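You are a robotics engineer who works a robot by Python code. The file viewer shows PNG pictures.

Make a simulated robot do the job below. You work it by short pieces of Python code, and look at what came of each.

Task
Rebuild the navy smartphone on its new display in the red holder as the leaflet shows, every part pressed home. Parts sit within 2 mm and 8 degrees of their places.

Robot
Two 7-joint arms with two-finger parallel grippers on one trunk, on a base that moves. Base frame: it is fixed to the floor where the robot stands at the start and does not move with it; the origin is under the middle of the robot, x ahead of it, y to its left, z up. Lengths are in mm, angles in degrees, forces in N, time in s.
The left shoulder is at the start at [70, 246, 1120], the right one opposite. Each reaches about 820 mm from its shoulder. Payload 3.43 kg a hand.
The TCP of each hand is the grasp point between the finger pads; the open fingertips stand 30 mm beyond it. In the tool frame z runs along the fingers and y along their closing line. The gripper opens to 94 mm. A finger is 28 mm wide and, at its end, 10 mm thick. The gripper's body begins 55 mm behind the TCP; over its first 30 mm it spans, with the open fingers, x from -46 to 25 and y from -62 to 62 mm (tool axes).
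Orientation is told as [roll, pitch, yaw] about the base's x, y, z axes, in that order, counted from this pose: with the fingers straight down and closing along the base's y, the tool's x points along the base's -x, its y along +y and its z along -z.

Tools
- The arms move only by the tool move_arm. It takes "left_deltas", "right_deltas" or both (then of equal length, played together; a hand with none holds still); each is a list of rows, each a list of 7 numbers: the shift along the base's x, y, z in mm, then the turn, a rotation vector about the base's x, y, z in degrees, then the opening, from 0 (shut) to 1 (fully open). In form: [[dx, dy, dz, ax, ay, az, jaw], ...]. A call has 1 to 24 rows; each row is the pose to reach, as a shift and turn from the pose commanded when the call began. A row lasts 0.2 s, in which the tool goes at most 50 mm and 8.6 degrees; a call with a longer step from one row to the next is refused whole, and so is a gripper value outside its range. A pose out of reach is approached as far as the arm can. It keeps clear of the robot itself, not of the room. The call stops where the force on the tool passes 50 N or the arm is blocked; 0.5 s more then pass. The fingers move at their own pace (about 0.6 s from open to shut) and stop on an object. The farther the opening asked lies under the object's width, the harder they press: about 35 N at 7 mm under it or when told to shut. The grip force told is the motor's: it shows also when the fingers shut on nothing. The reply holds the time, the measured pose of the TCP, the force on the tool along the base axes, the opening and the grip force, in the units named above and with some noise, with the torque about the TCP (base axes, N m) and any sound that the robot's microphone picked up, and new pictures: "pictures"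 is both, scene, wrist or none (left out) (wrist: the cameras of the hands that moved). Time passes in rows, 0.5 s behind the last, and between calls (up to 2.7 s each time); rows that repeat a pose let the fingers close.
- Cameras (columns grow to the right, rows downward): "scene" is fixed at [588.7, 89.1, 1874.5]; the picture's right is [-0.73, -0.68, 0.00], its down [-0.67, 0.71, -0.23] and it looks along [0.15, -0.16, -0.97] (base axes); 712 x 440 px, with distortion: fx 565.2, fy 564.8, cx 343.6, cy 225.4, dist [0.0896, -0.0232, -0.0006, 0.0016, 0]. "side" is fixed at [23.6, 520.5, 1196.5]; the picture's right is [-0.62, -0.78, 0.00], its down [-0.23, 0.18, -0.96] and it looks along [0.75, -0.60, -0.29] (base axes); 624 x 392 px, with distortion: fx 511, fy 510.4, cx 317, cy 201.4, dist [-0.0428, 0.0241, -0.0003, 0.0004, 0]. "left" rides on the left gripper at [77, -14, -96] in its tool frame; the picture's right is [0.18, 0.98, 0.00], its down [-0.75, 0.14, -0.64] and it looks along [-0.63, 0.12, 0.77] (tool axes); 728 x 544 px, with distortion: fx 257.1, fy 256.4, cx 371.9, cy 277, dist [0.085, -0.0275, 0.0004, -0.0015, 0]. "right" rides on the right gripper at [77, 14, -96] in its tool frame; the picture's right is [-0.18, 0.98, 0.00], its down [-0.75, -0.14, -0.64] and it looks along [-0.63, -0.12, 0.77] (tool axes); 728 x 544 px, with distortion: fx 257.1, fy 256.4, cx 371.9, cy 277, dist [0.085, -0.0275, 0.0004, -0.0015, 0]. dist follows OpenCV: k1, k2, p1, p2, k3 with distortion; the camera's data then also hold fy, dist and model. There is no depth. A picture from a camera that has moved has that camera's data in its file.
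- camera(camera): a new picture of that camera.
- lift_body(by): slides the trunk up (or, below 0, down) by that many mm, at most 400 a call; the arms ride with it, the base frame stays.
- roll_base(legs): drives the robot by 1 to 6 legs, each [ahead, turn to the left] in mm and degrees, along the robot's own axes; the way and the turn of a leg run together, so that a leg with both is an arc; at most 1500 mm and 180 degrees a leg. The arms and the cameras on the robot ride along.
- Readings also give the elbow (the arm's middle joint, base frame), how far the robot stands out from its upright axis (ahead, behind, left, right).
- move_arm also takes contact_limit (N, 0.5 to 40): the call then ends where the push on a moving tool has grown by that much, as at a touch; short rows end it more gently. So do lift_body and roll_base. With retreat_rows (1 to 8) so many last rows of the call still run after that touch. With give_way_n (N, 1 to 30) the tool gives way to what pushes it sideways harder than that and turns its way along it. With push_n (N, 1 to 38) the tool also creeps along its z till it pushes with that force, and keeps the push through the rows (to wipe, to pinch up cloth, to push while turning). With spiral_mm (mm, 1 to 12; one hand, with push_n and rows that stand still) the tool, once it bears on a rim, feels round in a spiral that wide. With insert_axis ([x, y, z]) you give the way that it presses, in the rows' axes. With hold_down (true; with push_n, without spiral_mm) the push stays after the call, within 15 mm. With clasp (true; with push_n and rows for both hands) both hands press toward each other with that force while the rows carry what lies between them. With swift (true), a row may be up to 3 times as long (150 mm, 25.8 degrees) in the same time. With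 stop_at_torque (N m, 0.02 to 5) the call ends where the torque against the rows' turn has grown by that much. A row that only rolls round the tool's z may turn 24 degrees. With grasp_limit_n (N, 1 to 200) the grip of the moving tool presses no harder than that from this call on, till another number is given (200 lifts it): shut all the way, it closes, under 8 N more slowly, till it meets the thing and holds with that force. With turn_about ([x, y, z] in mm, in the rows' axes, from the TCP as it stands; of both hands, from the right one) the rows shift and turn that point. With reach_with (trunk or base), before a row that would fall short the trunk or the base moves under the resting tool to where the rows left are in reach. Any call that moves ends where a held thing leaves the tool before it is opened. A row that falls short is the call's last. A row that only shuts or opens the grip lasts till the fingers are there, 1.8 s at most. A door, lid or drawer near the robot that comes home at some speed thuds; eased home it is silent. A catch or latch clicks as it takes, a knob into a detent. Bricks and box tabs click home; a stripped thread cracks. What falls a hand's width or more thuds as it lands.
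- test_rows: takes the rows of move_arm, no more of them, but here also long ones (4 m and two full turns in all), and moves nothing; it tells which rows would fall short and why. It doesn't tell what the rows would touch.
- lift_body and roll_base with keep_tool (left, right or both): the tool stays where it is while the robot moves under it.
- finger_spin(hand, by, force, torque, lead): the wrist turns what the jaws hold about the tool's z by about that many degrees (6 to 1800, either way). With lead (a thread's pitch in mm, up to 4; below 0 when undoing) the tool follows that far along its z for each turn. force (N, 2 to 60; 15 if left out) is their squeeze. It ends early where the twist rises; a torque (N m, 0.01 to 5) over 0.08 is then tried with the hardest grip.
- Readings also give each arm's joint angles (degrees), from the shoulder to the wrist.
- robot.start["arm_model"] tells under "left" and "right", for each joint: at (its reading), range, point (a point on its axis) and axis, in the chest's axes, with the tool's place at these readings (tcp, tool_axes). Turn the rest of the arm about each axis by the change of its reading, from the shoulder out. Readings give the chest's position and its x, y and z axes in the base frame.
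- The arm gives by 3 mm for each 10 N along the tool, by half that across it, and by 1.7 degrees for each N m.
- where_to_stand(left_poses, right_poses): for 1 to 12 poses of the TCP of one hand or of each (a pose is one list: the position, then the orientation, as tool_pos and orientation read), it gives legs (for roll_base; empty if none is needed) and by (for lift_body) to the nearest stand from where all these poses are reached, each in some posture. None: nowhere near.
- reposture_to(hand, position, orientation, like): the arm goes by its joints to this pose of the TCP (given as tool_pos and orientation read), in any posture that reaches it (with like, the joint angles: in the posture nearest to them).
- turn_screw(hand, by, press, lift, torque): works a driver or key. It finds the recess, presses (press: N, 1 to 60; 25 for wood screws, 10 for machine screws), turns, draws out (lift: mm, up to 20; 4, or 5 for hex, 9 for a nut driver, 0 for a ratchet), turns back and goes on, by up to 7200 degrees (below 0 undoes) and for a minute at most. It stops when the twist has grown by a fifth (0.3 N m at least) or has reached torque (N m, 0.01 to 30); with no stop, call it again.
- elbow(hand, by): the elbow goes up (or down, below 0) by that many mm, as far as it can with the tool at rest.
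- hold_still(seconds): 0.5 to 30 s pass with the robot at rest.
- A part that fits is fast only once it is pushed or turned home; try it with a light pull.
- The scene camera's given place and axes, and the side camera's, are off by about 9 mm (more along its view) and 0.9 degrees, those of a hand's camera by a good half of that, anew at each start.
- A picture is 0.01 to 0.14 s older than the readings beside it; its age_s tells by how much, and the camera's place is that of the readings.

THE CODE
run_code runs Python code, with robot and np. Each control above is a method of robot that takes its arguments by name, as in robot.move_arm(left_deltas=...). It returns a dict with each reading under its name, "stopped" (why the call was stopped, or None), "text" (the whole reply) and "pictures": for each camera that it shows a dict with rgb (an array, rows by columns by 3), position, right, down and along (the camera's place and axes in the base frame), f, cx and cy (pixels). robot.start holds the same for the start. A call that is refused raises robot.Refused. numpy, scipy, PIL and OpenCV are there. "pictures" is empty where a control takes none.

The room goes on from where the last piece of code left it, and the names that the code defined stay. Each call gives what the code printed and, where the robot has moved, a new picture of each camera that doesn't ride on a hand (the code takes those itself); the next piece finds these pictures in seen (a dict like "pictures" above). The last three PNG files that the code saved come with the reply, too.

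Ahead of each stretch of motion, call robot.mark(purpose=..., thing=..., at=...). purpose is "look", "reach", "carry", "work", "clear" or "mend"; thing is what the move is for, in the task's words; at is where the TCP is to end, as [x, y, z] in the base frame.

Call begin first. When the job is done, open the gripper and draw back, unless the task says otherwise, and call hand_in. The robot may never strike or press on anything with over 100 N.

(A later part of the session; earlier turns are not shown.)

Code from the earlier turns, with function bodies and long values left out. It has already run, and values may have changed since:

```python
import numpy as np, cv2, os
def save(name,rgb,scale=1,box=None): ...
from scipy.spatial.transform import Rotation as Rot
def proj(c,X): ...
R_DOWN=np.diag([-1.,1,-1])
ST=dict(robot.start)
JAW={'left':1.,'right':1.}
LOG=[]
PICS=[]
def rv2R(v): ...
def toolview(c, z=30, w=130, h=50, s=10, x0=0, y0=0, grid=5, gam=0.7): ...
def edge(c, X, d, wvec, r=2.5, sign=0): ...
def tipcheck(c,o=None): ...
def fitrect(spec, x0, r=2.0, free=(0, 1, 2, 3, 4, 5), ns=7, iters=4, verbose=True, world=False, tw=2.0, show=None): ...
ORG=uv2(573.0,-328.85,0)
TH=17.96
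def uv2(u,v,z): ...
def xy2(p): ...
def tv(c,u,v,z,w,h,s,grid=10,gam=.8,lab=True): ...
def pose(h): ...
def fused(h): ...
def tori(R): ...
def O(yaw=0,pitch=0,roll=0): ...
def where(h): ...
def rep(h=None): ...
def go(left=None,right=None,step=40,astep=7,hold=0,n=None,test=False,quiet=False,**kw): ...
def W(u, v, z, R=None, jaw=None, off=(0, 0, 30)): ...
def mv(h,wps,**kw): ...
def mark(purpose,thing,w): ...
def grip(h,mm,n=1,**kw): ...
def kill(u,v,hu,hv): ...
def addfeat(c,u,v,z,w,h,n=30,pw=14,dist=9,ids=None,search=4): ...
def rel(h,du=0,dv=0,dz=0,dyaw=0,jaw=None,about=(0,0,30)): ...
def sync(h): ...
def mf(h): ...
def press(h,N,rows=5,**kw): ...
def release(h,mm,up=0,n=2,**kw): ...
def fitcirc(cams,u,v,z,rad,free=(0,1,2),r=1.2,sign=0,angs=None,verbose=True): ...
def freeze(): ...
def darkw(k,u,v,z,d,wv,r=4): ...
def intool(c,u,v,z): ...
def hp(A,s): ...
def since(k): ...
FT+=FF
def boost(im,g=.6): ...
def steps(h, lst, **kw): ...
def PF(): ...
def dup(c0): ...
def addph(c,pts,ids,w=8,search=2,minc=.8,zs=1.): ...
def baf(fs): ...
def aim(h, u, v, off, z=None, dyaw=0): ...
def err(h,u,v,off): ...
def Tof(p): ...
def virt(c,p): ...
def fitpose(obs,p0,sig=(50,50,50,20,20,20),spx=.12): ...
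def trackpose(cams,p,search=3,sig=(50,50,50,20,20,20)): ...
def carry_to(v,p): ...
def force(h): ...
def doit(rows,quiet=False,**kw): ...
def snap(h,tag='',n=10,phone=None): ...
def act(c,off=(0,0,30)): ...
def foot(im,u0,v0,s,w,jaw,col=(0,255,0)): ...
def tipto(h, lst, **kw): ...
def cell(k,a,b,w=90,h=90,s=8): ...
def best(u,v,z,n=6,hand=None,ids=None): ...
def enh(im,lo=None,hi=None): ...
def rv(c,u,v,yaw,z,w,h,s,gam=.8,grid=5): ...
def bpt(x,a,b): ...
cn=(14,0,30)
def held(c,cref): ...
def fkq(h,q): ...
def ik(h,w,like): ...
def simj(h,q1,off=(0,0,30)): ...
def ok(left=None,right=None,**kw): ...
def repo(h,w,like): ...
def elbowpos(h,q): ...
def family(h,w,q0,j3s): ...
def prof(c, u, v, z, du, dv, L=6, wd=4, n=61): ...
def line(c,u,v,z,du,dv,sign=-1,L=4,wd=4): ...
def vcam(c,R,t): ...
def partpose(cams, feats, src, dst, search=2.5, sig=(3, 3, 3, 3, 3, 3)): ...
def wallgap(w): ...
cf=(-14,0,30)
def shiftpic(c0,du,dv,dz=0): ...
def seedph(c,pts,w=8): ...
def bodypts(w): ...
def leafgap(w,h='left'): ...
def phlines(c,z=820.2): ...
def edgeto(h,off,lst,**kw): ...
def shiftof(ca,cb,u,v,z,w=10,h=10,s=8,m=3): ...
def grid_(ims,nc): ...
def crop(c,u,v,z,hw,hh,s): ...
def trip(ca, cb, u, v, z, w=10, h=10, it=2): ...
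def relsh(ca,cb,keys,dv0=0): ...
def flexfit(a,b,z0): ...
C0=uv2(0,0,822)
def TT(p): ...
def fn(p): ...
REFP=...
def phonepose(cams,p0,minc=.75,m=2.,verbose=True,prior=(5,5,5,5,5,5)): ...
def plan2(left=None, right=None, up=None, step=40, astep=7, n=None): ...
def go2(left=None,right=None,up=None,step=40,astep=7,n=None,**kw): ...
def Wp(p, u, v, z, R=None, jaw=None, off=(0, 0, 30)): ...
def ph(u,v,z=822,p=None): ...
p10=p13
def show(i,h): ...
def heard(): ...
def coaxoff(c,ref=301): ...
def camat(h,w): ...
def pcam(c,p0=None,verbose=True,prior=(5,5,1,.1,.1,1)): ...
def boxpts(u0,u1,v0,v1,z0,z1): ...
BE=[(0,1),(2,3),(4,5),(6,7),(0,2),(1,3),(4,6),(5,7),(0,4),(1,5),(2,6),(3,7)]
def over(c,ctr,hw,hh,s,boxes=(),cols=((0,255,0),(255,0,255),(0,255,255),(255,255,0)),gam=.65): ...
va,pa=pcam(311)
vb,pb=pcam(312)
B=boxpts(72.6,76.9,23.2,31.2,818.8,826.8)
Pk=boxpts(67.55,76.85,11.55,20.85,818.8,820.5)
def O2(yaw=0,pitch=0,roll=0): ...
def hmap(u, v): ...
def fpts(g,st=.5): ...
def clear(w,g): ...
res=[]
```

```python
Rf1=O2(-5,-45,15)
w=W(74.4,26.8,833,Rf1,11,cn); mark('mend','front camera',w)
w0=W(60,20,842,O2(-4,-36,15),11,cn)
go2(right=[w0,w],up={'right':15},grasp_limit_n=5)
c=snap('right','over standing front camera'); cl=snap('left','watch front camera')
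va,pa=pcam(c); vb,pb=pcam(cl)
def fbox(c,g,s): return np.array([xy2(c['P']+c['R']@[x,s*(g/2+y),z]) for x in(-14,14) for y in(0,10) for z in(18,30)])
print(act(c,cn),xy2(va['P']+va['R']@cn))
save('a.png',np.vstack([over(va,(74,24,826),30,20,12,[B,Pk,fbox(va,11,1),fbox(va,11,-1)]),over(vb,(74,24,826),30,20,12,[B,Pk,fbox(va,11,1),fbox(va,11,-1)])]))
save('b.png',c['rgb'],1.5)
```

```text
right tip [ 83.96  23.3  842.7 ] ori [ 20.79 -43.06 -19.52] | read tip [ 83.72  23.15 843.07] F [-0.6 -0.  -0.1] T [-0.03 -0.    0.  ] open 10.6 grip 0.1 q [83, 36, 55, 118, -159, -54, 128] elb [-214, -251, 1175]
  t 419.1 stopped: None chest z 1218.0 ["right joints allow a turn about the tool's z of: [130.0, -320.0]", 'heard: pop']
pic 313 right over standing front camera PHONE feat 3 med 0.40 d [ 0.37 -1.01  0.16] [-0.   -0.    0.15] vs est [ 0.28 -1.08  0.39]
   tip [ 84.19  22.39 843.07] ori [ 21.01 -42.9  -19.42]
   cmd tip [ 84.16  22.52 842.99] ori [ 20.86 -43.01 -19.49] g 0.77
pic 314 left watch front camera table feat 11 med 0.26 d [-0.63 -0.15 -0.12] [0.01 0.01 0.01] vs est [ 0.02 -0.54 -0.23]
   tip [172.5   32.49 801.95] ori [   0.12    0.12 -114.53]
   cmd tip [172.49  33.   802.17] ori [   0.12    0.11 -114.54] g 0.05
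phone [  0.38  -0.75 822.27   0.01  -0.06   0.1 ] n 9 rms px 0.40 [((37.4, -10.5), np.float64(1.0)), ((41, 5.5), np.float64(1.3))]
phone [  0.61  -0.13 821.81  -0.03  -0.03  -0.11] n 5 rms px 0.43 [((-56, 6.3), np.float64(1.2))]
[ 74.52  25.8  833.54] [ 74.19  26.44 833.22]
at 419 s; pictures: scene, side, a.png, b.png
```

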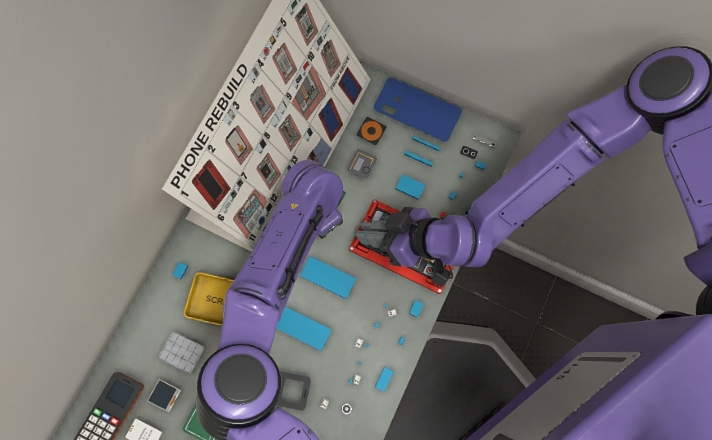

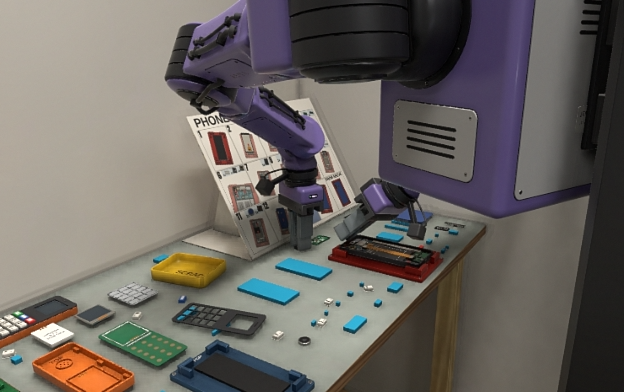

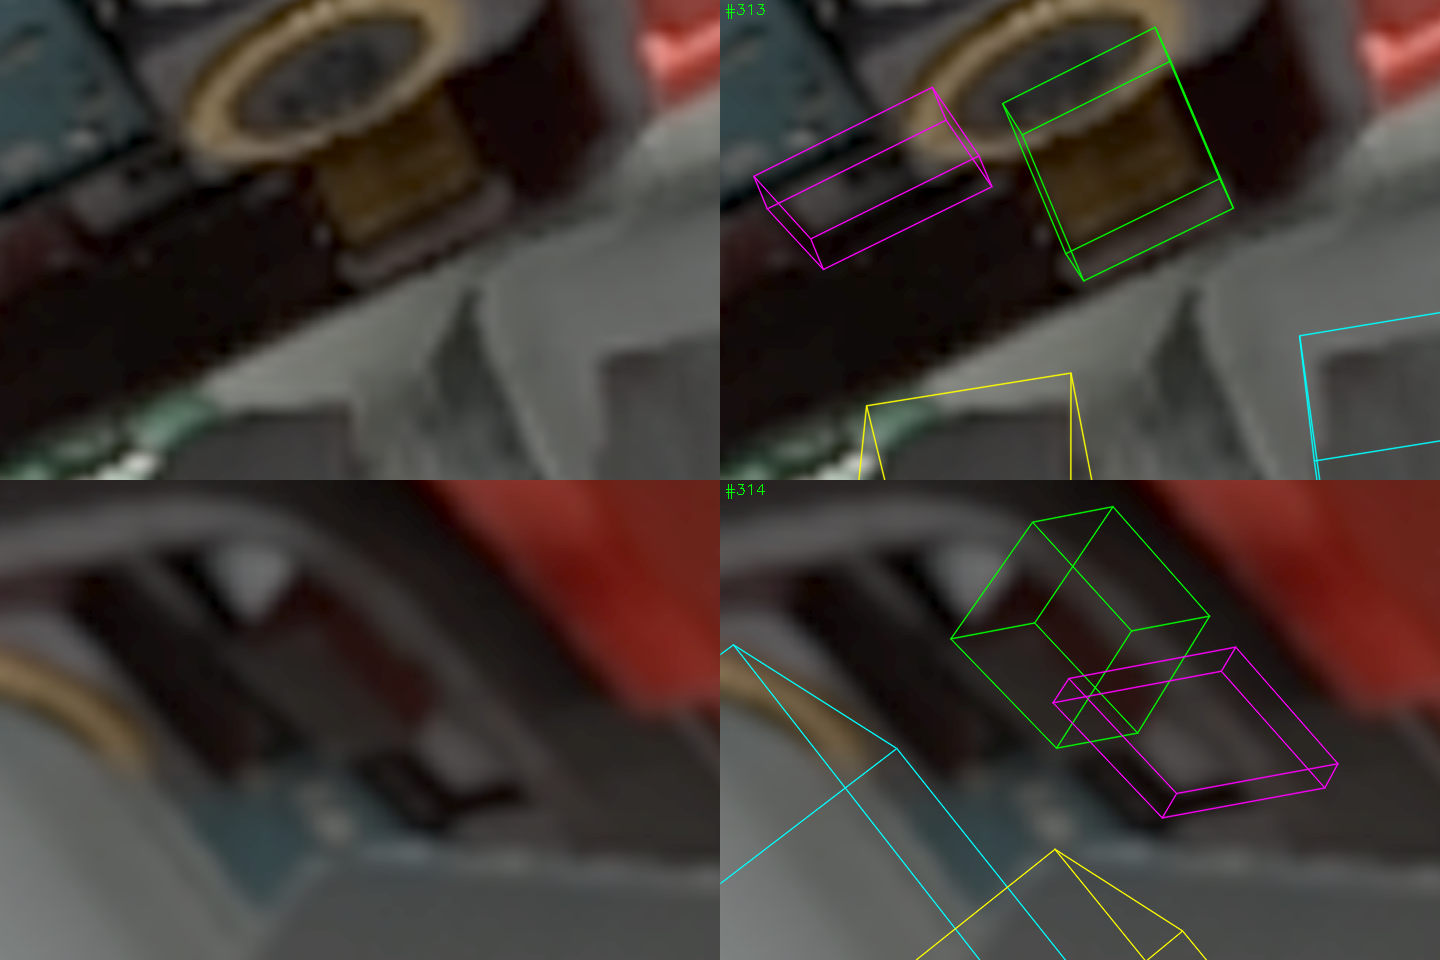

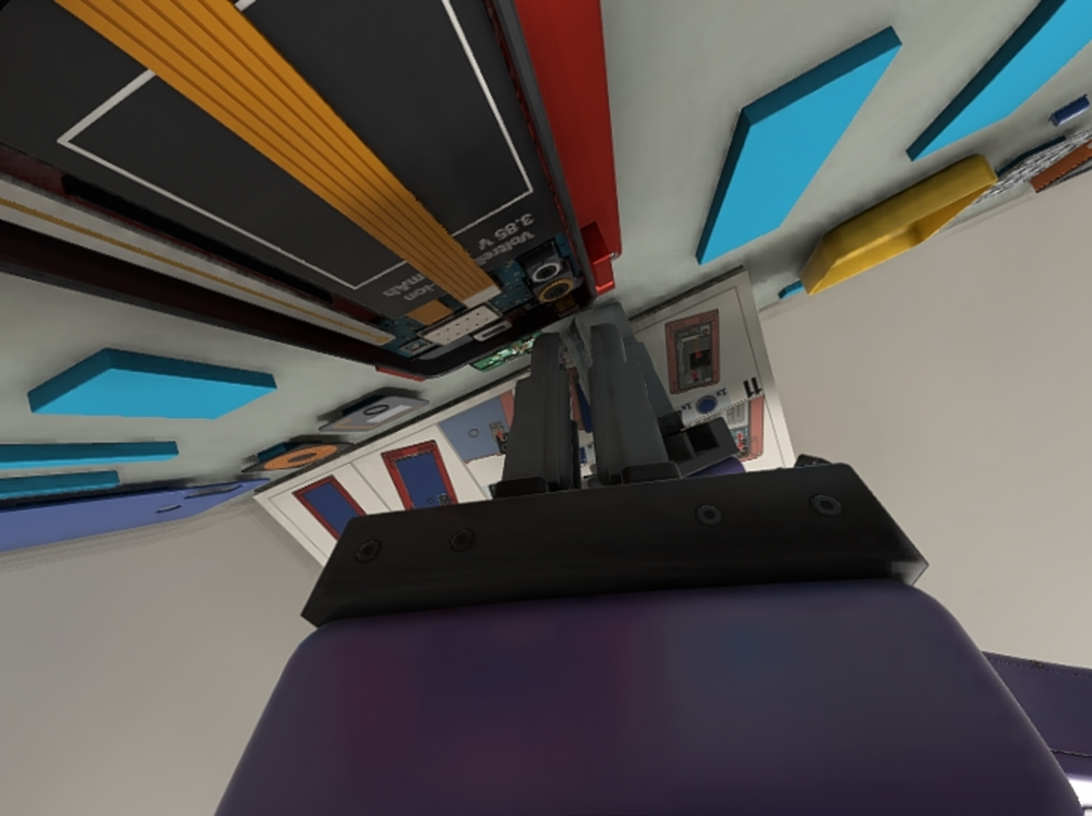

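```python
save('a.png',np.hstack([tv(k,-10,0,822,90,150,6) for k in (310,312,314)]))
ca=PICS[312]; cb=held(PICS[314],ca)
for nm,q in dict(flexmid=(-10,5.5,823.6),flexnear=(-55,5.5,823.6),motor=(-58,26,822),batt=(-36,30,823.1),usb=(-75,5,822.7),coaxend=(-55,-28,821.5),fence=(-55,-12,821.5)).items(): print(nm,shiftof(ca,cb,*q,10,10,m=4))
for i in range(len(LOG)-3,len(LOG)): show(i,'right'); print(LOG[i]['right_grip_force'],LOG[i]['chest position'])
save('b.png',tv(va,0,0,822,90,170,6))
```

```text
flexmid [-4.0, 2.75, 0.34]
flexnear [-0.2, 0.05, 0.82]
motor [-0.12, 0.24, 0.78]
batt [-0.1, 0.19, 0.99]
usb [0.13, -0.13, 0.92]
coaxend [1.95, 3.86, 0.65]
fence [0.05, 1.42, 0.36]
241 414.4 tip [  4.9 -18.5 828. ] cnr [ -8.8 -28.2 824.4] [15.3  -3.9   0.04] F [-0.6  0.2 -1.3] mean None T [-0.    0.02  0.01] 0.0 None []
27.3 [259.8, -17.8, 1218.5]
242 415.7 tip [  4.1 -19.1 824.3] cnr [ -9.6 -28.7 820.7] [15.2  -3.9   0.14] F [0.3 0.4 1.9] mean [ 0.51 -0.11  2.59] T [ 0.01  0.03 -0.03] 0.0 None ['heard: snap']
27.2 [259.6, -17.7, 1218.5]
243 419.1 tip [ 83.   23.3 844.1] cnr [ 72.4  17.2 831.9] [ 21.1  -42.8  -19.66] F [-0.6 -0.  -0.1] mean None T [-0.03 -0.    0.  ] 10.6 None ['heard: pop']
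0.1 [259.8, -18.0, 1218.0]
at 419 s; pictures: a.png, b.png
```

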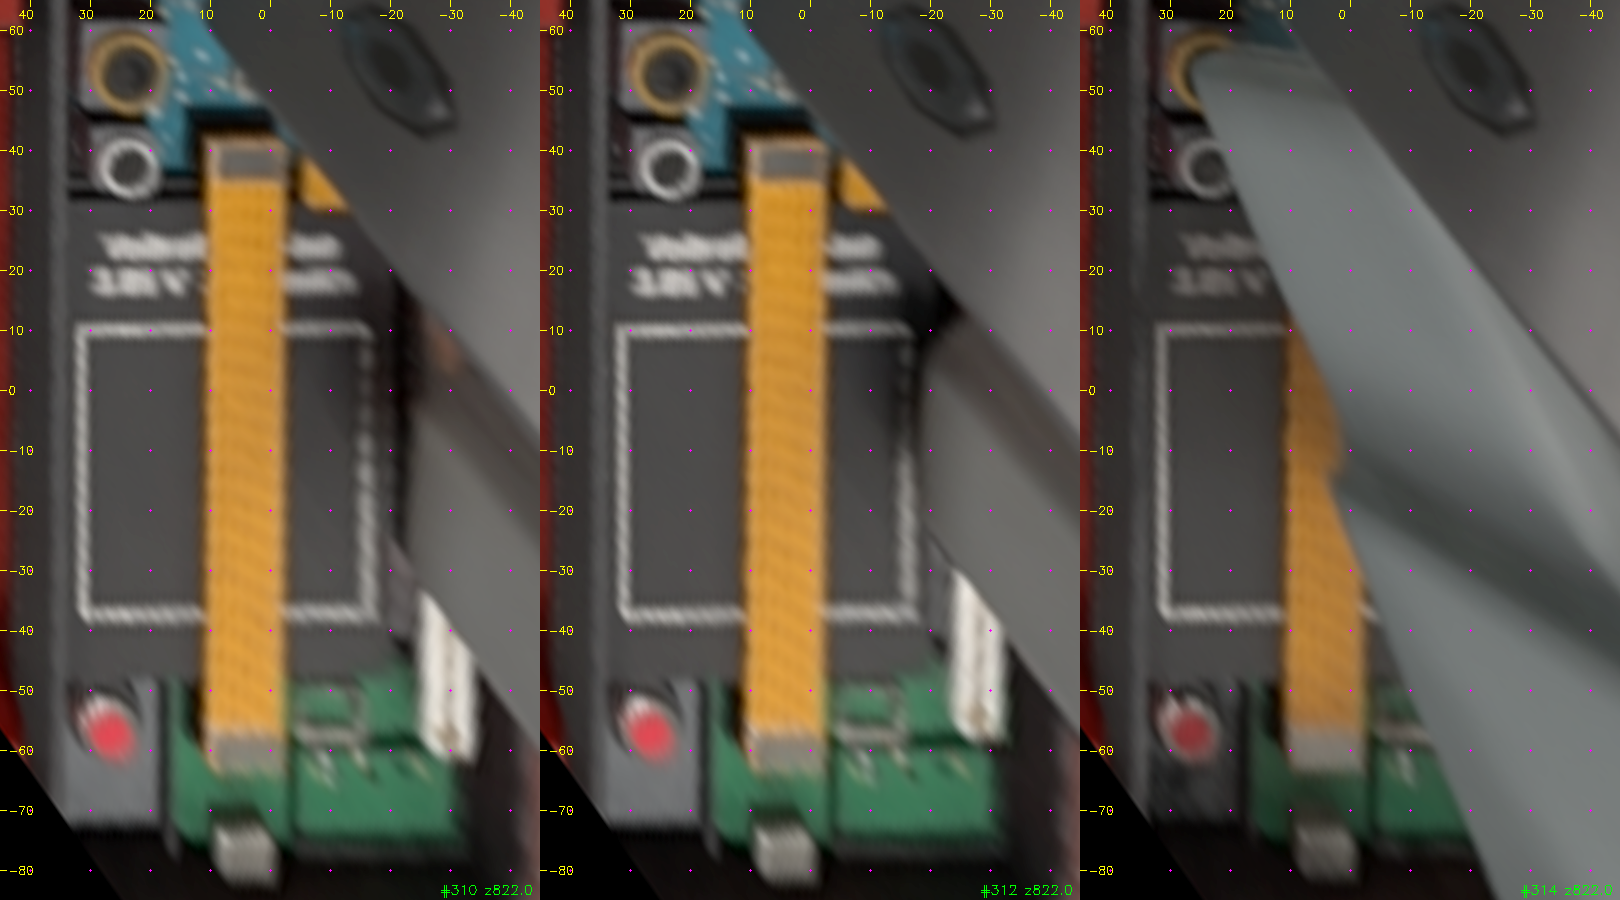

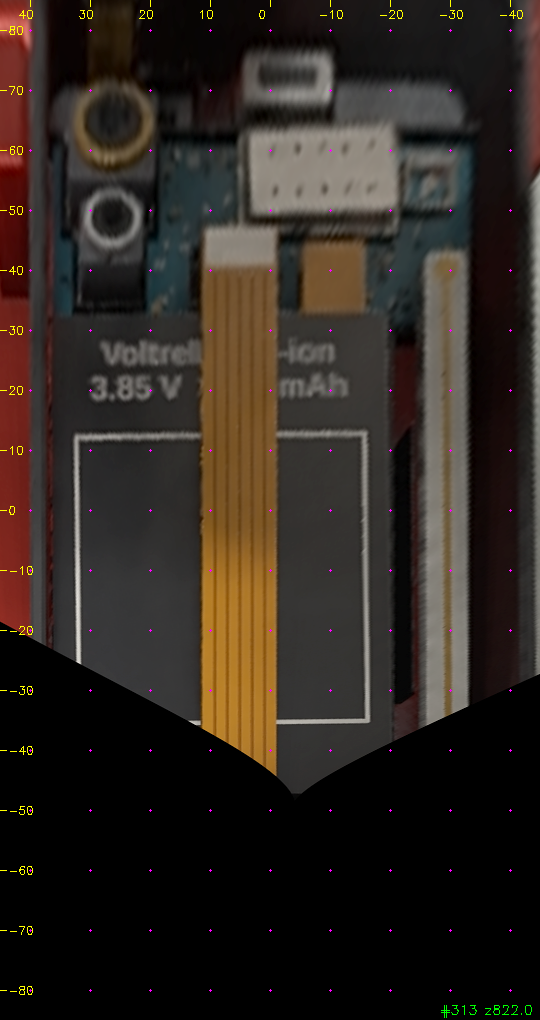

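```python
w=rel('right',.2,0,-9.5); mark('mend','front camera',w)
steps('right',[(.1,0,-2.5,11),(.2,0,-5.5,11),(.2,0,-7.8,11),(.2,0,-9,11),(.2,0,-9.5,11),(.2,0,-9.5,11),(.2,0,-9.5,11)]); print(mf('right'))
c=snap('right','around standing front camera'); cl=snap('left','watch front camera 2')
va,pa=pcam(c,pa); vb,pb=pcam(cl)
print(act(c,cn),xy2(va['P']+va['R']@cn))
save('a.png',np.vstack([over(v,(74,24,825),30,20,12,[B,Pk,fbox(va,11,1),fbox(va,11,-1)]) for v in(va,vb)]))
```

```text
right tip [ 84.38  22.59 833.51] ori [ 20.88 -43.   -19.5 ] | read tip [ 84.63  23.35 833.65] F [ 0.   0.4 -0.3] T [ 0.02 -0.02  0.02] open 10.6 grip 0.1 q [82, 35, 55, 117, -161, -53, 129] elb [-215, -248, 1167]
  t 420.6 stopped: None chest z 1218.0 ["right joints allow a turn about the tool's z of: [130.0, -320.0]"]
[ 0.28 -0.34  0.66]
pic 315 right around standing front camera table feat 13 med 0.05 d [ 0.19 -0.64  0.16] [-0.   -0.01 -0.03] vs est [ 0.36 -0.15  0.12]
   tip [ 84.72  22.51 833.62] ori [ 21.08 -42.89 -19.64]
   cmd tip [ 84.66  22.5  833.6 ] ori [ 20.94 -42.96 -19.54] g 0.78
pic 316 left watch front camera 2 table feat 11 med 0.26 d [-0.65 -0.15 -0.11] [0.01 0.01 0.01] vs est [ 0.06 -0.45 -0.21]
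   tip [172.55  32.56 801.96] ori [   0.12    0.11 -114.53]
   cmd tip [172.49  32.98 802.16] ori [   0.12    0.11 -114.54] g 0.05
phone [  0.45  -0.16 822.33   0.05  -0.12  -0.08] n 8 rms px 0.56 [((37.4, -10.5), np.float64(1.9)), ((41, 5.5), np.float64(1.2))]
phone [  3.02   0.84 823.09  -0.03  -0.02  -0.09] n 3 rms px 0.34 [((-56, 6.3), np.float64(0.8))]
[ 75.06  25.96 824.09] [ 74.57  26.22 823.65]
at 421 s; pictures: scene, side, a.png
```

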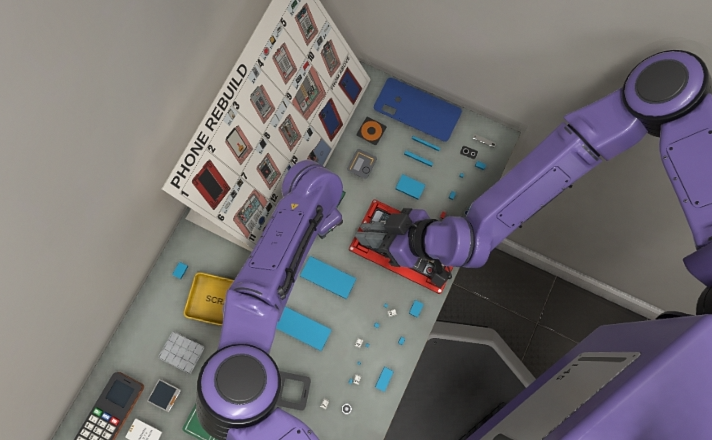

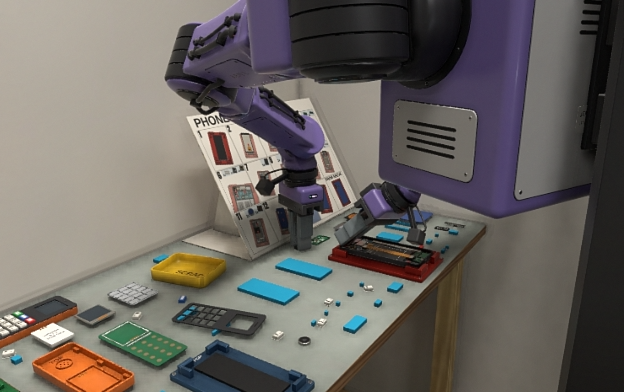

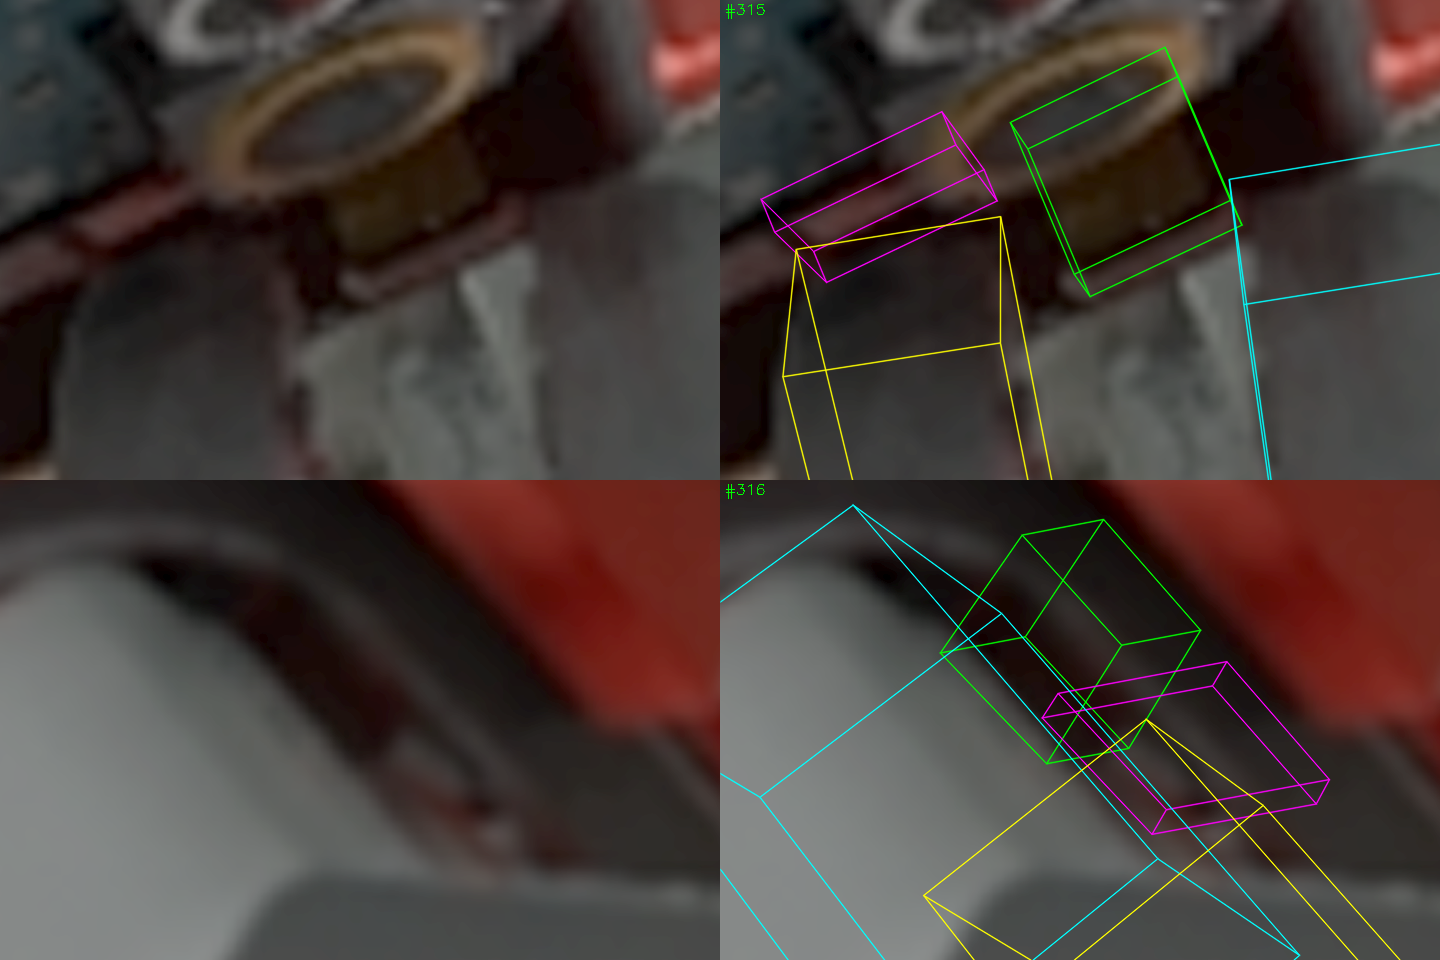

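```python
w=rel('right',-.2,.6,-.4); mark('mend','front camera',w)
steps('right',[(-.2,.6,-.4,11),(-.2,.6,-.4,11),(-.2,.6,-.4,0),(-.2,.6,-.4,0),(-.2,.6,-.4,0)],grasp_limit_n=5); print(mf('right'))
c=snap('right','standing front camera pinched')
va,pa=pcam(c,pa)
print(act(c,cn),xy2(va['P']+va['R']@cn))
g=ST['right_opening']
save('a.png',np.vstack([over(v,(74,24,825),30,20,12,[B,Pk,fbox(va,g,1),fbox(va,g,-1)]) for v in(va,)]))
```

```text
right tip [ 84.4   23.15 833.12] ori [ 20.94 -42.95 -19.54] | read tip [ 83.77  23.68 832.28] F [-1.   0.5  0.1] T [ 0.03  0.   -0.01] open 7.6 grip 16.0 q [82, 35, 55, 117, -161, -53, 129] elb [-213, -250, 1166]
  t 422.4 stopped: None chest z 1218.0 ["right joints allow a turn about the tool's z of: [130.0, -320.0]"]
[-0.1  -0.2   0.34]
pic 317 right standing front camera pinched table feat 14 med 0.05 d [ 0.26 -0.51  0.43] [ 0.01 -0.01 -0.02] vs est [-0.42  0.06 -0.43]
   tip [ 83.97  23.24 832.69] ori [ 21.02 -42.91 -19.58]
   cmd tip [ 84.21  23.18 832.93] ori [ 20.97 -42.94 -19.55] g 0.44
phone [  0.56  -0.24 822.27   0.06  -0.11  -0.01] n 8 rms px 0.40 [((37.4, -10.5), np.float64(0.9)), ((41, 5.5), np.float64(1.2))]
[ 74.31  26.67 823.15] [ 73.74  26.93 822.76]
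at 422 s; pictures: scene, side, a.png
```

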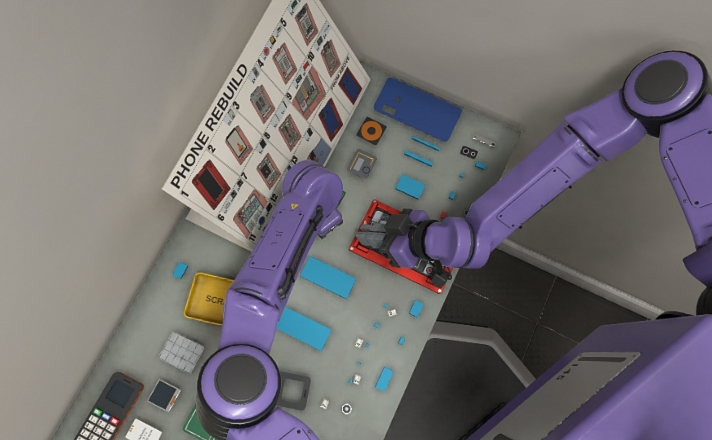

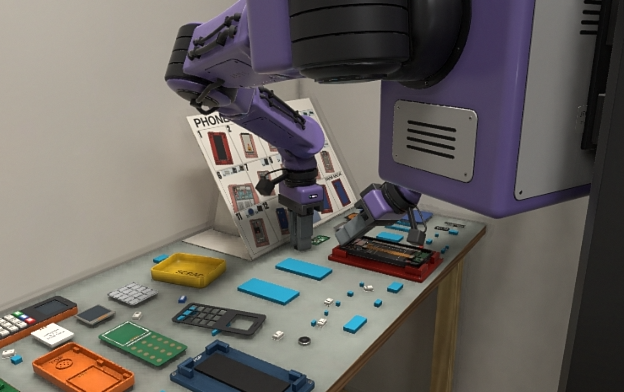

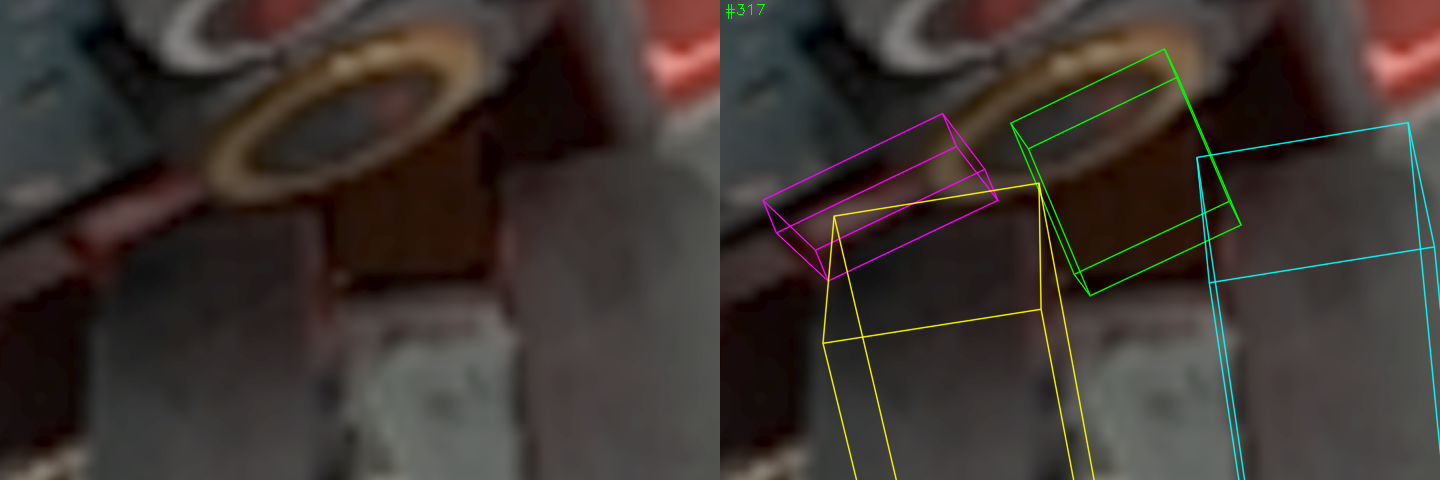

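```python
Rf2=O2(0,7,0)
w=W(5,18.5,828.5,Rf2,0,cn); mark('mend','front camera',w)
go2(right=[W(20,19,837,O2(-1,0,2),0,cn),W(6,18.5,834,Rf2,0,cn),w],up={'right':13},astep=6)
c=snap('right','front camera over battery'); cl=snap('left','watch front camera 3')
va,pa=pcam(c); vb,pb=pcam(cl)
g=ST['right_opening']; print(act(c,cn),xy2(va['P']+va['R']@cn))
def held_box(v,ctr,ang,hx=4,hy=4,hz=2.15):
    a=np.radians(ang); ex=np.array([np.cos(a),0,np.sin(a)]); ez=np.array([-np.sin(a),0,np.cos(a)])
    return np.array([xy2(v['P']+v['R']@(np.array(ctr)+i*hx*ex+[0,j*hy,0]+k*hz*ez)) for i in(-1,1) for j in(-1,1) for k in(-1,1)])
Hb=held_box(va,(12.4,0,30.2),45); print(Hb.round(1))
save('a.png',np.vstack([over(v,(5,18,826),30,20,12,[Hb,fbox(va,g,1),fbox(va,g,-1)]) for v in(va,vb)]))
```

```text
right tip [ 18.64  18.56 826.65] ori [-0.01  6.99 -0.  ] | read tip [ 18.14  18.65 826.35] F [-0.7  0.2  0.6] T [0.   0.01 0.02] open 7.5 grip 16.3 q [103, 11, 46, 99, -57, -62, 66] elb [-128, -168, 1263]
  t 425.8 stopped: None chest z 1217.5 ["right joints allow a turn about the tool's z of: [150.0, -250.0]"]
pic 318 right front camera over battery PHONE feat 5 med 0.14 d [ 0.09 -0.21  0.03] [0.  0.  0.1] vs est [-0.29  0.17 -0.25]
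   tip [ 18.35  18.71 826.39] ori [-0.01  6.98  0.1 ]
   cmd tip [ 18.38  18.7  826.42] ori [-0.01  6.99  0.03] g 0.88
pic 319 left watch front camera 3 table feat 11 med 0.26 d [-0.65  0.19 -0.15] [ 0.02 -0.   -0.02] vs est [-0.05 -0.41  0.03]
   tip [172.45  32.56 802.19] ori [   0.13    0.1  -114.54]
   cmd tip [172.49  32.96 802.16] ori [   0.12    0.11 -114.54] g 0.04
phone [  0.75  -0.37 821.88  -0.02  -0.01  -0.11] n 7 rms px 0.78 [((-35.7, 31.9), np.float64(0.8)), ((-56, 6.3), np.float64(1.0)), ((-46, 6.3), np.float64(2.5)), ((-49.5, 15.5), np.float64(0.7))]
phone [  2.05   0.41 822.64   0.26  -0.15   0.08] n 6 rms px 0.34 [((22, -7), np.float64(0.7)), ((41, 5.5), np.float64(0.7))]
[  4.45  18.69 828.09] [  3.66  19.06 828.21]
[[  7.1  15.1 832. ]
 [  9.7  15.1 828.6]
 [  7.   23.1 832. ]
 [  9.7  23.1 828.6]
 [  0.8  15.1 827.1]
 [  3.4  15.1 823.7]
 [  0.7  23.1 827. ]
 [  3.4  23.1 823.7]]
at 426 s; pictures: scene, side, a.png
```

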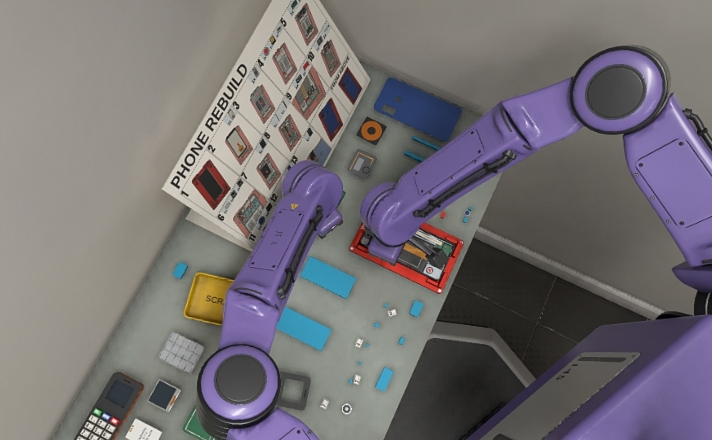

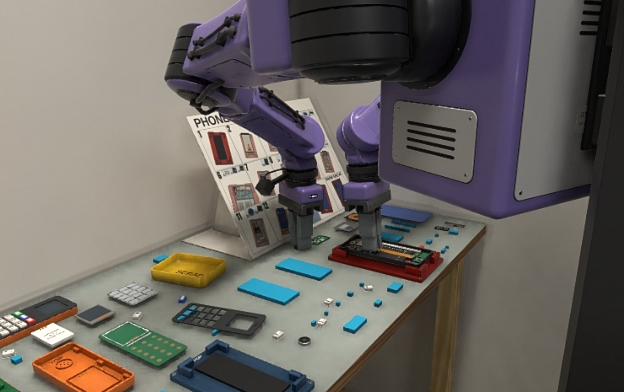

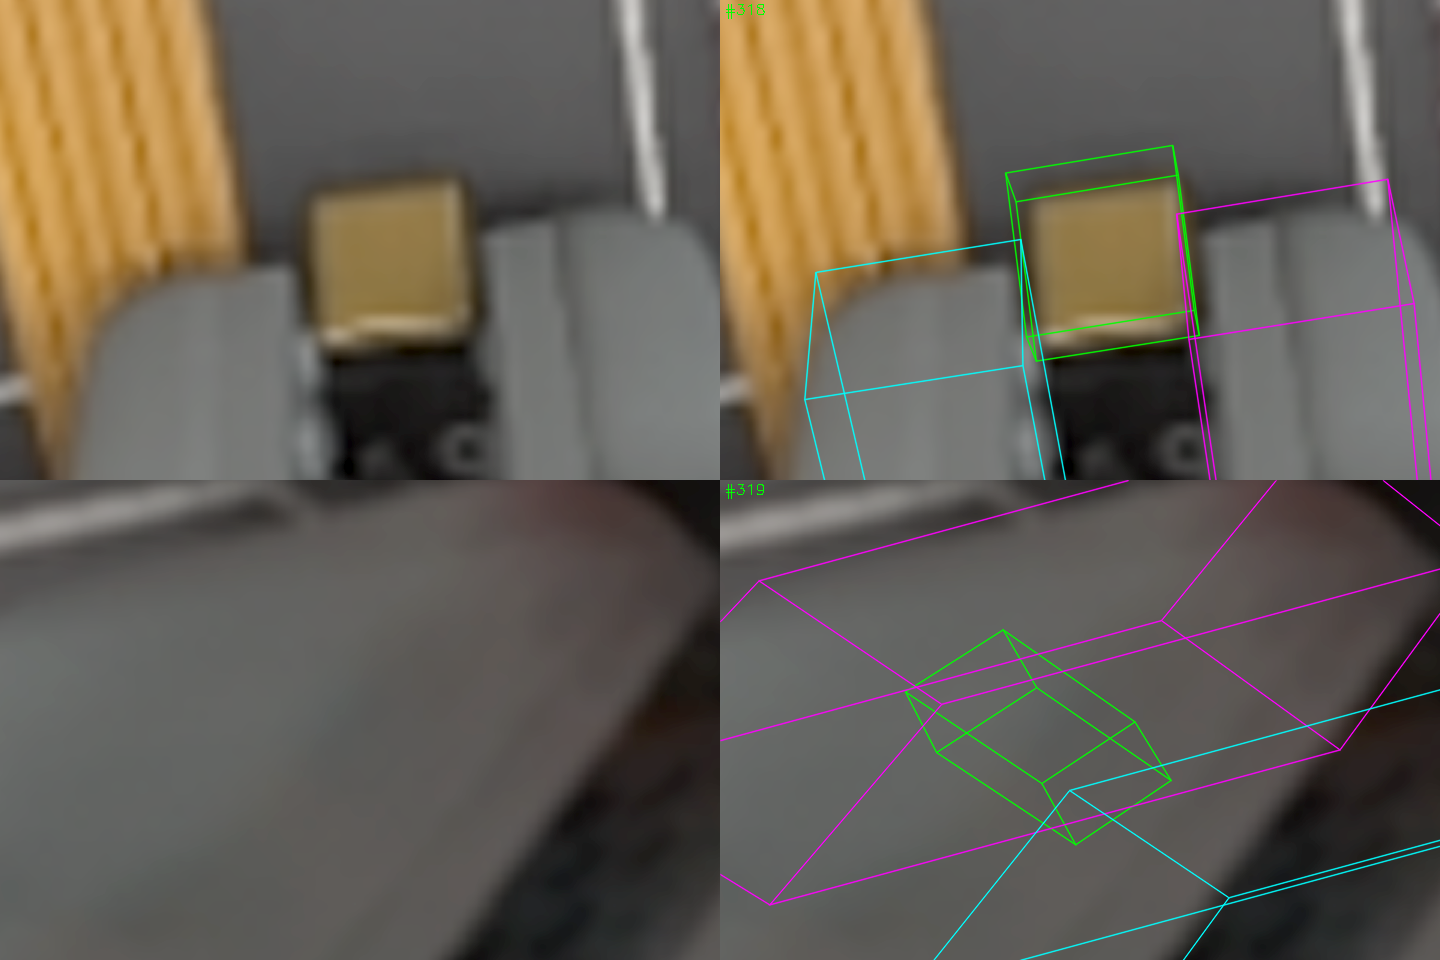

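```python
Rf3=O2(0,19,0)
w=W(12.6,18.7,830.5,Rf3,12,cf); mark('mend','front camera',w)
r0=[[0,0,0,0,0,0,11/94.]]*3
JAW['right']=11/94.
rows=plan2(right=[W(26,18.7,832,O2(0,13,0),12,cf),w],up={'right':5})
rows['right_deltas']=r0+rows['right_deltas'][1:]
print(robot.test_rows(**rows)['text'],len(rows['right_deltas'])); doit(rows)
c=snap('right','over laid front camera')
va,pa=pcam(c)
print(act(c,cf),xy2(va['P']+va['R']@cf))
save('a.png',np.hstack([tv(c,8,18,827.4,36,36,18,grid=5),rv(319,171.7,33.7,-24.5,805.2,36,36,18)]))
```

```text
every row is in reach 9
right tip [ -0.61  18.73 835.03] ori [ 0.02 18.98  0.01] | read tip [ -0.41  18.96 834.82] F [-0.   0.3 -1. ] T [-0.01  0.    0.  ] open 11.5 grip 0.0 q [101, 9, 48, 92, -41, -74, 61] elb [-124, -157, 1255]
  t 428.1 stopped: None chest z 1217.5 ["right joints allow a turn about the tool's z of: [140.0, -260.0]"]
pic 320 right over laid front camera PHONE feat 7 med 0.10 d [-0.31 -0.09 -0.16] [0.   0.   0.12] vs est [-0.17 -0.05 -0.77]
   tip [ -0.73  18.72 834.24] ori [ 0.16 18.86  0.19]
   cmd tip [ -0.69  18.72 834.62] ori [ 0.06 18.95  0.06] g 0.52
phone [  0.65  -0.27 821.65  -0.     0.     0.16] n 7 rms px 0.56 [((-46, 6.3), np.float64(2.0))]
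[ 12.52  18.76 829.71] [ 11.93  19.   830.06]
at 428 s; pictures: scene, side, a.png
```

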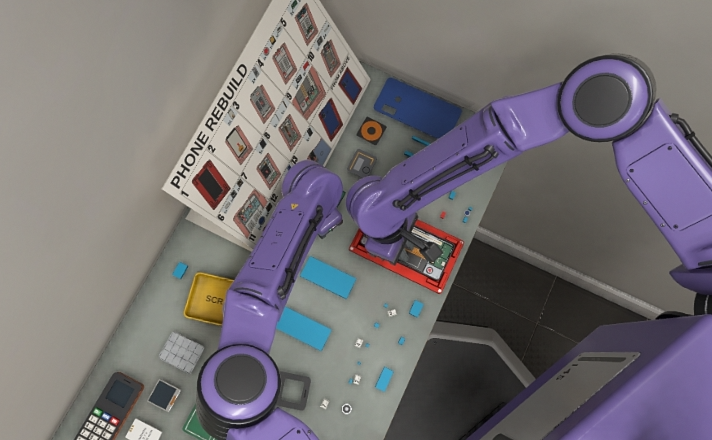

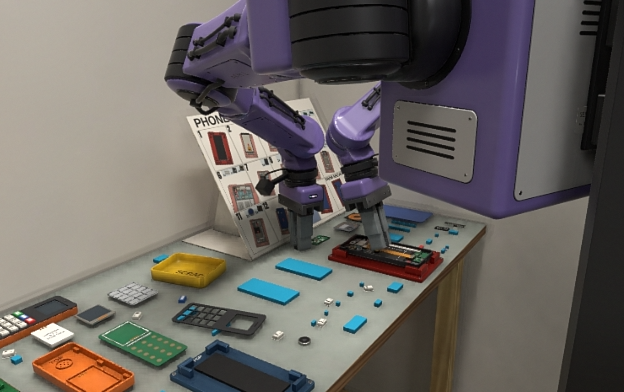

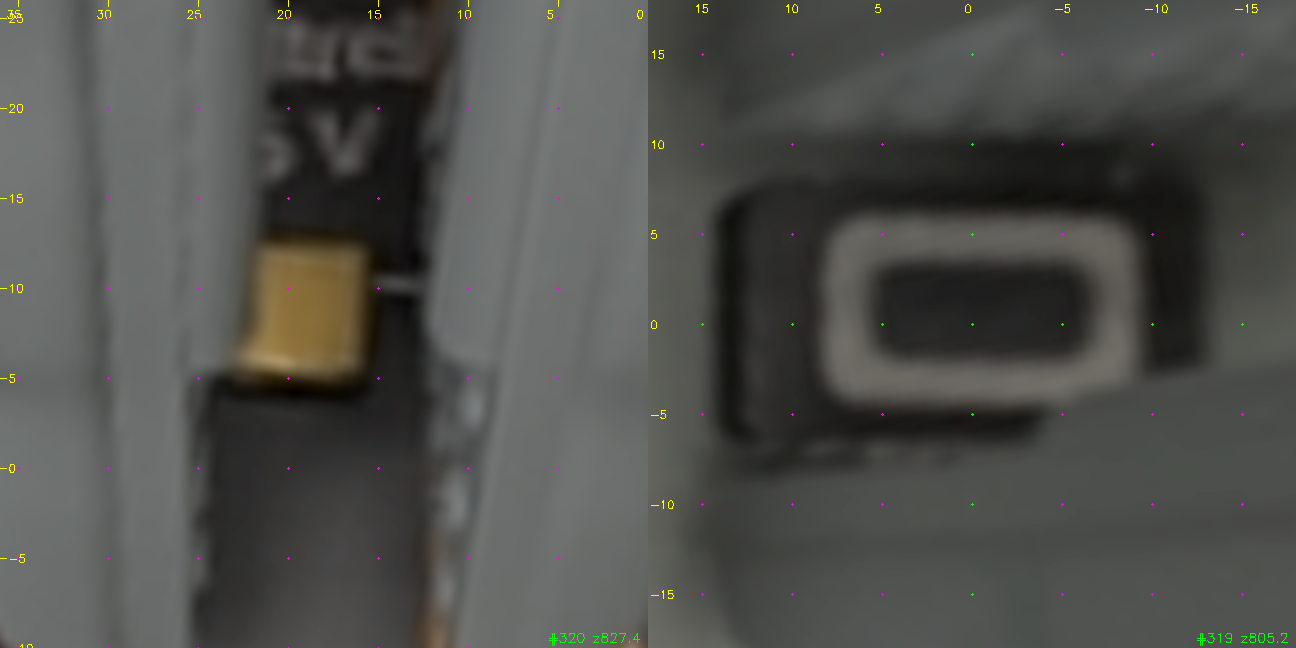

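```python
x=fitrect([(c,'T',-2.5,2.5,0),(c,'B',-2.5,2.5,0),(c,'R',-2.5,2.5,0)],[8.8,19.2,-4,3.6,3.6,827.4],r=1,free=(0,1,2,3))
a=act(c,cf); d=np.array([8.8+4.5,19.2,824.8])-np.array([a[0],a[1],829.9]); print(d)
w=rel('right',*d); mark('mend','front camera',w)
def R_(l): return [(uv2(a,b,c_)-ORG).round(3).tolist()+[0,0,0,min(1,j/94.)] for a,b,c_,j in l]
rr=R_([(d[0],d[1],-1.5,12),(d[0],d[1],-4,12),(d[0],d[1],d[2],12),(d[0],d[1],d[2],12),(d[0],d[1],d[2],0),(d[0],d[1],d[2],0),(d[0],d[1],d[2],0)])
j=JAW['left']*94
ll=R_([(-.2,.3,.5,j)]*3+[(-.2,.3,.5,0)]*4)
doit(dict(left_deltas=ll,right_deltas=rr),grasp_limit_n=5); print(mf('right'),mf('left'))
c=snap('right','front camera re-pinched'); cl=snap('left','speaker pinched')
print(act(c,cf),act(cl))
save('a.png',np.hstack([tv(c,8,18,827.4,36,36,18,grid=5),rv(cl,171.7,33.7,-24.5,805.2,36,36,18)]))
```

```text
u 8.78 v 19.59 yaw -2.34 L 6.99 W 7.20 z 827.40 | 320T -0.03~0.04 320B 0.01~0.08 320R 0.00~0.03
[ 0.78  0.44 -5.1 ]
left tip [172.29  33.26 802.66] ori [   0.13    0.11 -114.54] | read tip [172.35  33.61 803.01] F [ 0.4 -0.1  0.1] T [-0.02  0.01 -0.01] open 14.7 grip 4.9 q [83, 10, 65, 68, -66, -75, -9] elb [112, 330, 1173]
  t 431.6 stopped: None chest z 1217.5 ["left joints allow a turn about the tool's z of: [160.0, -220.0]", "right joints allow a turn about the tool's z of: [140.0, -260.0]"]
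right tip [  0.1   19.11 829.54] ori [ 0.08 18.94  0.06] | read tip [  0.2   18.4  829.83] F [-0.6 -0.2  0.7] T [-0.02 -0.03 -0.02] open 7.4 grip 27.4 q [101, 8, 47, 92, -41, -74, 60] elb [-119, -156, 1249]
  t 431.6 stopped: None chest z 1217.5 ["left joints allow a turn about the tool's z of: [160.0, -220.0]", "right joints allow a turn about the tool's z of: [140.0, -260.0]"]
[0.01 0.01 0.34] [-0.05  0.21  0.51]
pic 321 right front camera re-pinched PHONE feat 7 med 0.12 d [-0.35  0.35  0.04] [0.   0.01 0.16] vs est [-0.07 -0.28 -0.03]
   tip [  0.04  18.85 829.5 ] ori [ 0.17 18.93  0.2 ]
   cmd tip [  0.08  19.02 829.53] ori [ 0.1  18.94  0.11] g 0.35
pic 322 left speaker pinched table feat 11 med 0.28 d [ 0.04  0.2  -0.25] [-0.    0.01  0.01] vs est [-0.13  0.62  0.02]
   tip [172.16  33.87 802.68] ori [   0.13    0.09 -114.54]
   cmd tip [172.28  33.29 802.66] ori [   0.13    0.1  -114.54] g 0.06
[ 13.28  18.9  824.96] [172.16  33.87 802.68]
at 432 s; pictures: scene, side, a.png
```

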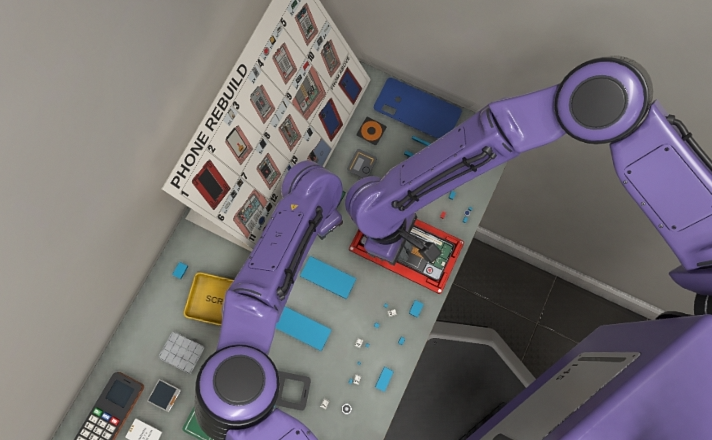

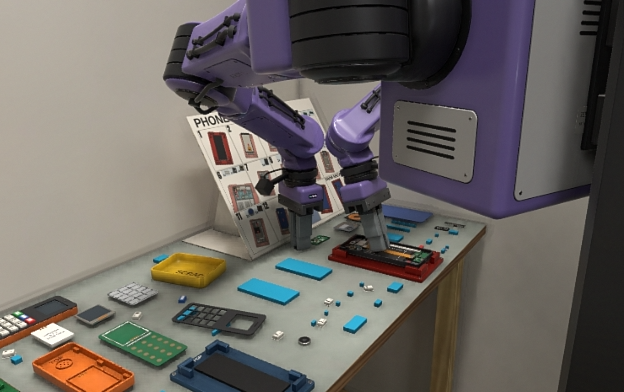

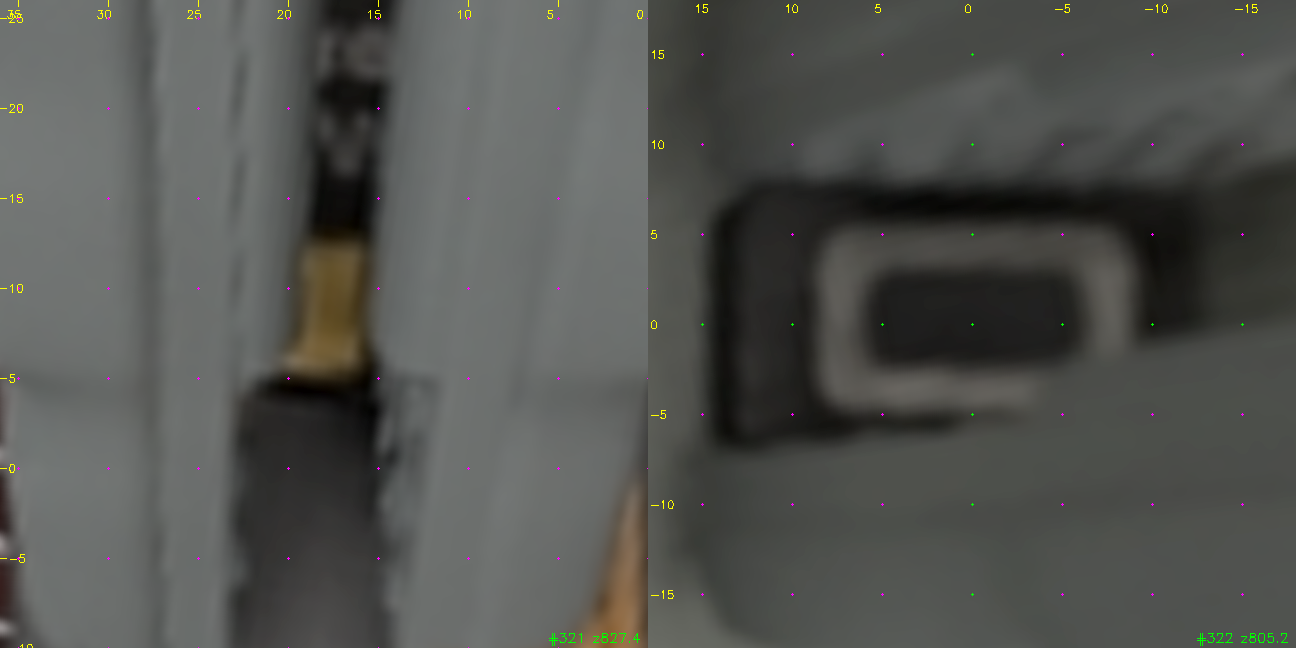

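```python
cFC=c; cSP=cl
wr=W(77.3,15.6,830,Rf3,0,cf); mark('mend','front camera',wr)
wl=W(-20,165,865,O(-90),0)
rows=plan2(left=[W(160,125,850,O(-108),0),W(90,165,860,O(-100),0),wl],right=[W(30,18,833,Rf3,0,cf),W(72,15.8,832,Rf3,0,cf),wr],up={'left':22,'right':8})
def rowposes(h,rows):
    p,R=pose(h); return [(p+np.array(r[:3]),rv2R(r[3:6])@R,r[6]) for r in rows[h+'_deltas']]
def allpts(w,h): return np.r_[bodypts(w),w[0]+np.array([[77+a,(-14 if h=='left' else 14)+b,-96+c_] for a in(-18,18) for b in(-18,18) for c_ in(-25,12)])@w[1].T,w[0]+np.array([[0,0,30],[0,0,0],[0,0,-30]])@w[1].T]
def handgap(rows):
    L=rowposes('left',rows) if 'left_deltas' in rows else None; Rr=rowposes('right',rows) if 'right_deltas' in rows else None
    n=len(L or Rr); L=L or [pose('left')]*n; Rr=Rr or [pose('right')]*n
    return [int(np.linalg.norm(allpts(a,'left')[:,None]-allpts(b,'right')[None],axis=2).min()) for a,b in zip(L,Rr)]
print(handgap(rows)); print([leafgap(w) for w in rowposes('left',rows)]); print([leafgap(w,'right') for w in rowposes('right',rows)][-1])
print(robot.test_rows(**rows)['text'])
```

```text
[12, 16, 17, 17, 14, 16, 22, 35, 36, 40, 45, 54]
[(19.3, 896.2), (24.2, 906.1), (25.9, 909.4), (28.7, 912.7), (37.0, 921.9), (46.4, 932.2), (72.1, 938.5), (104.0, 943.3), (138.1, 946.1), (173.6, 947.9), (205.2, 949.4), (216.4, 950.0)]
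(110.6, 900.0)
every row is in reach
at 432 s; pictures: scene, side
```

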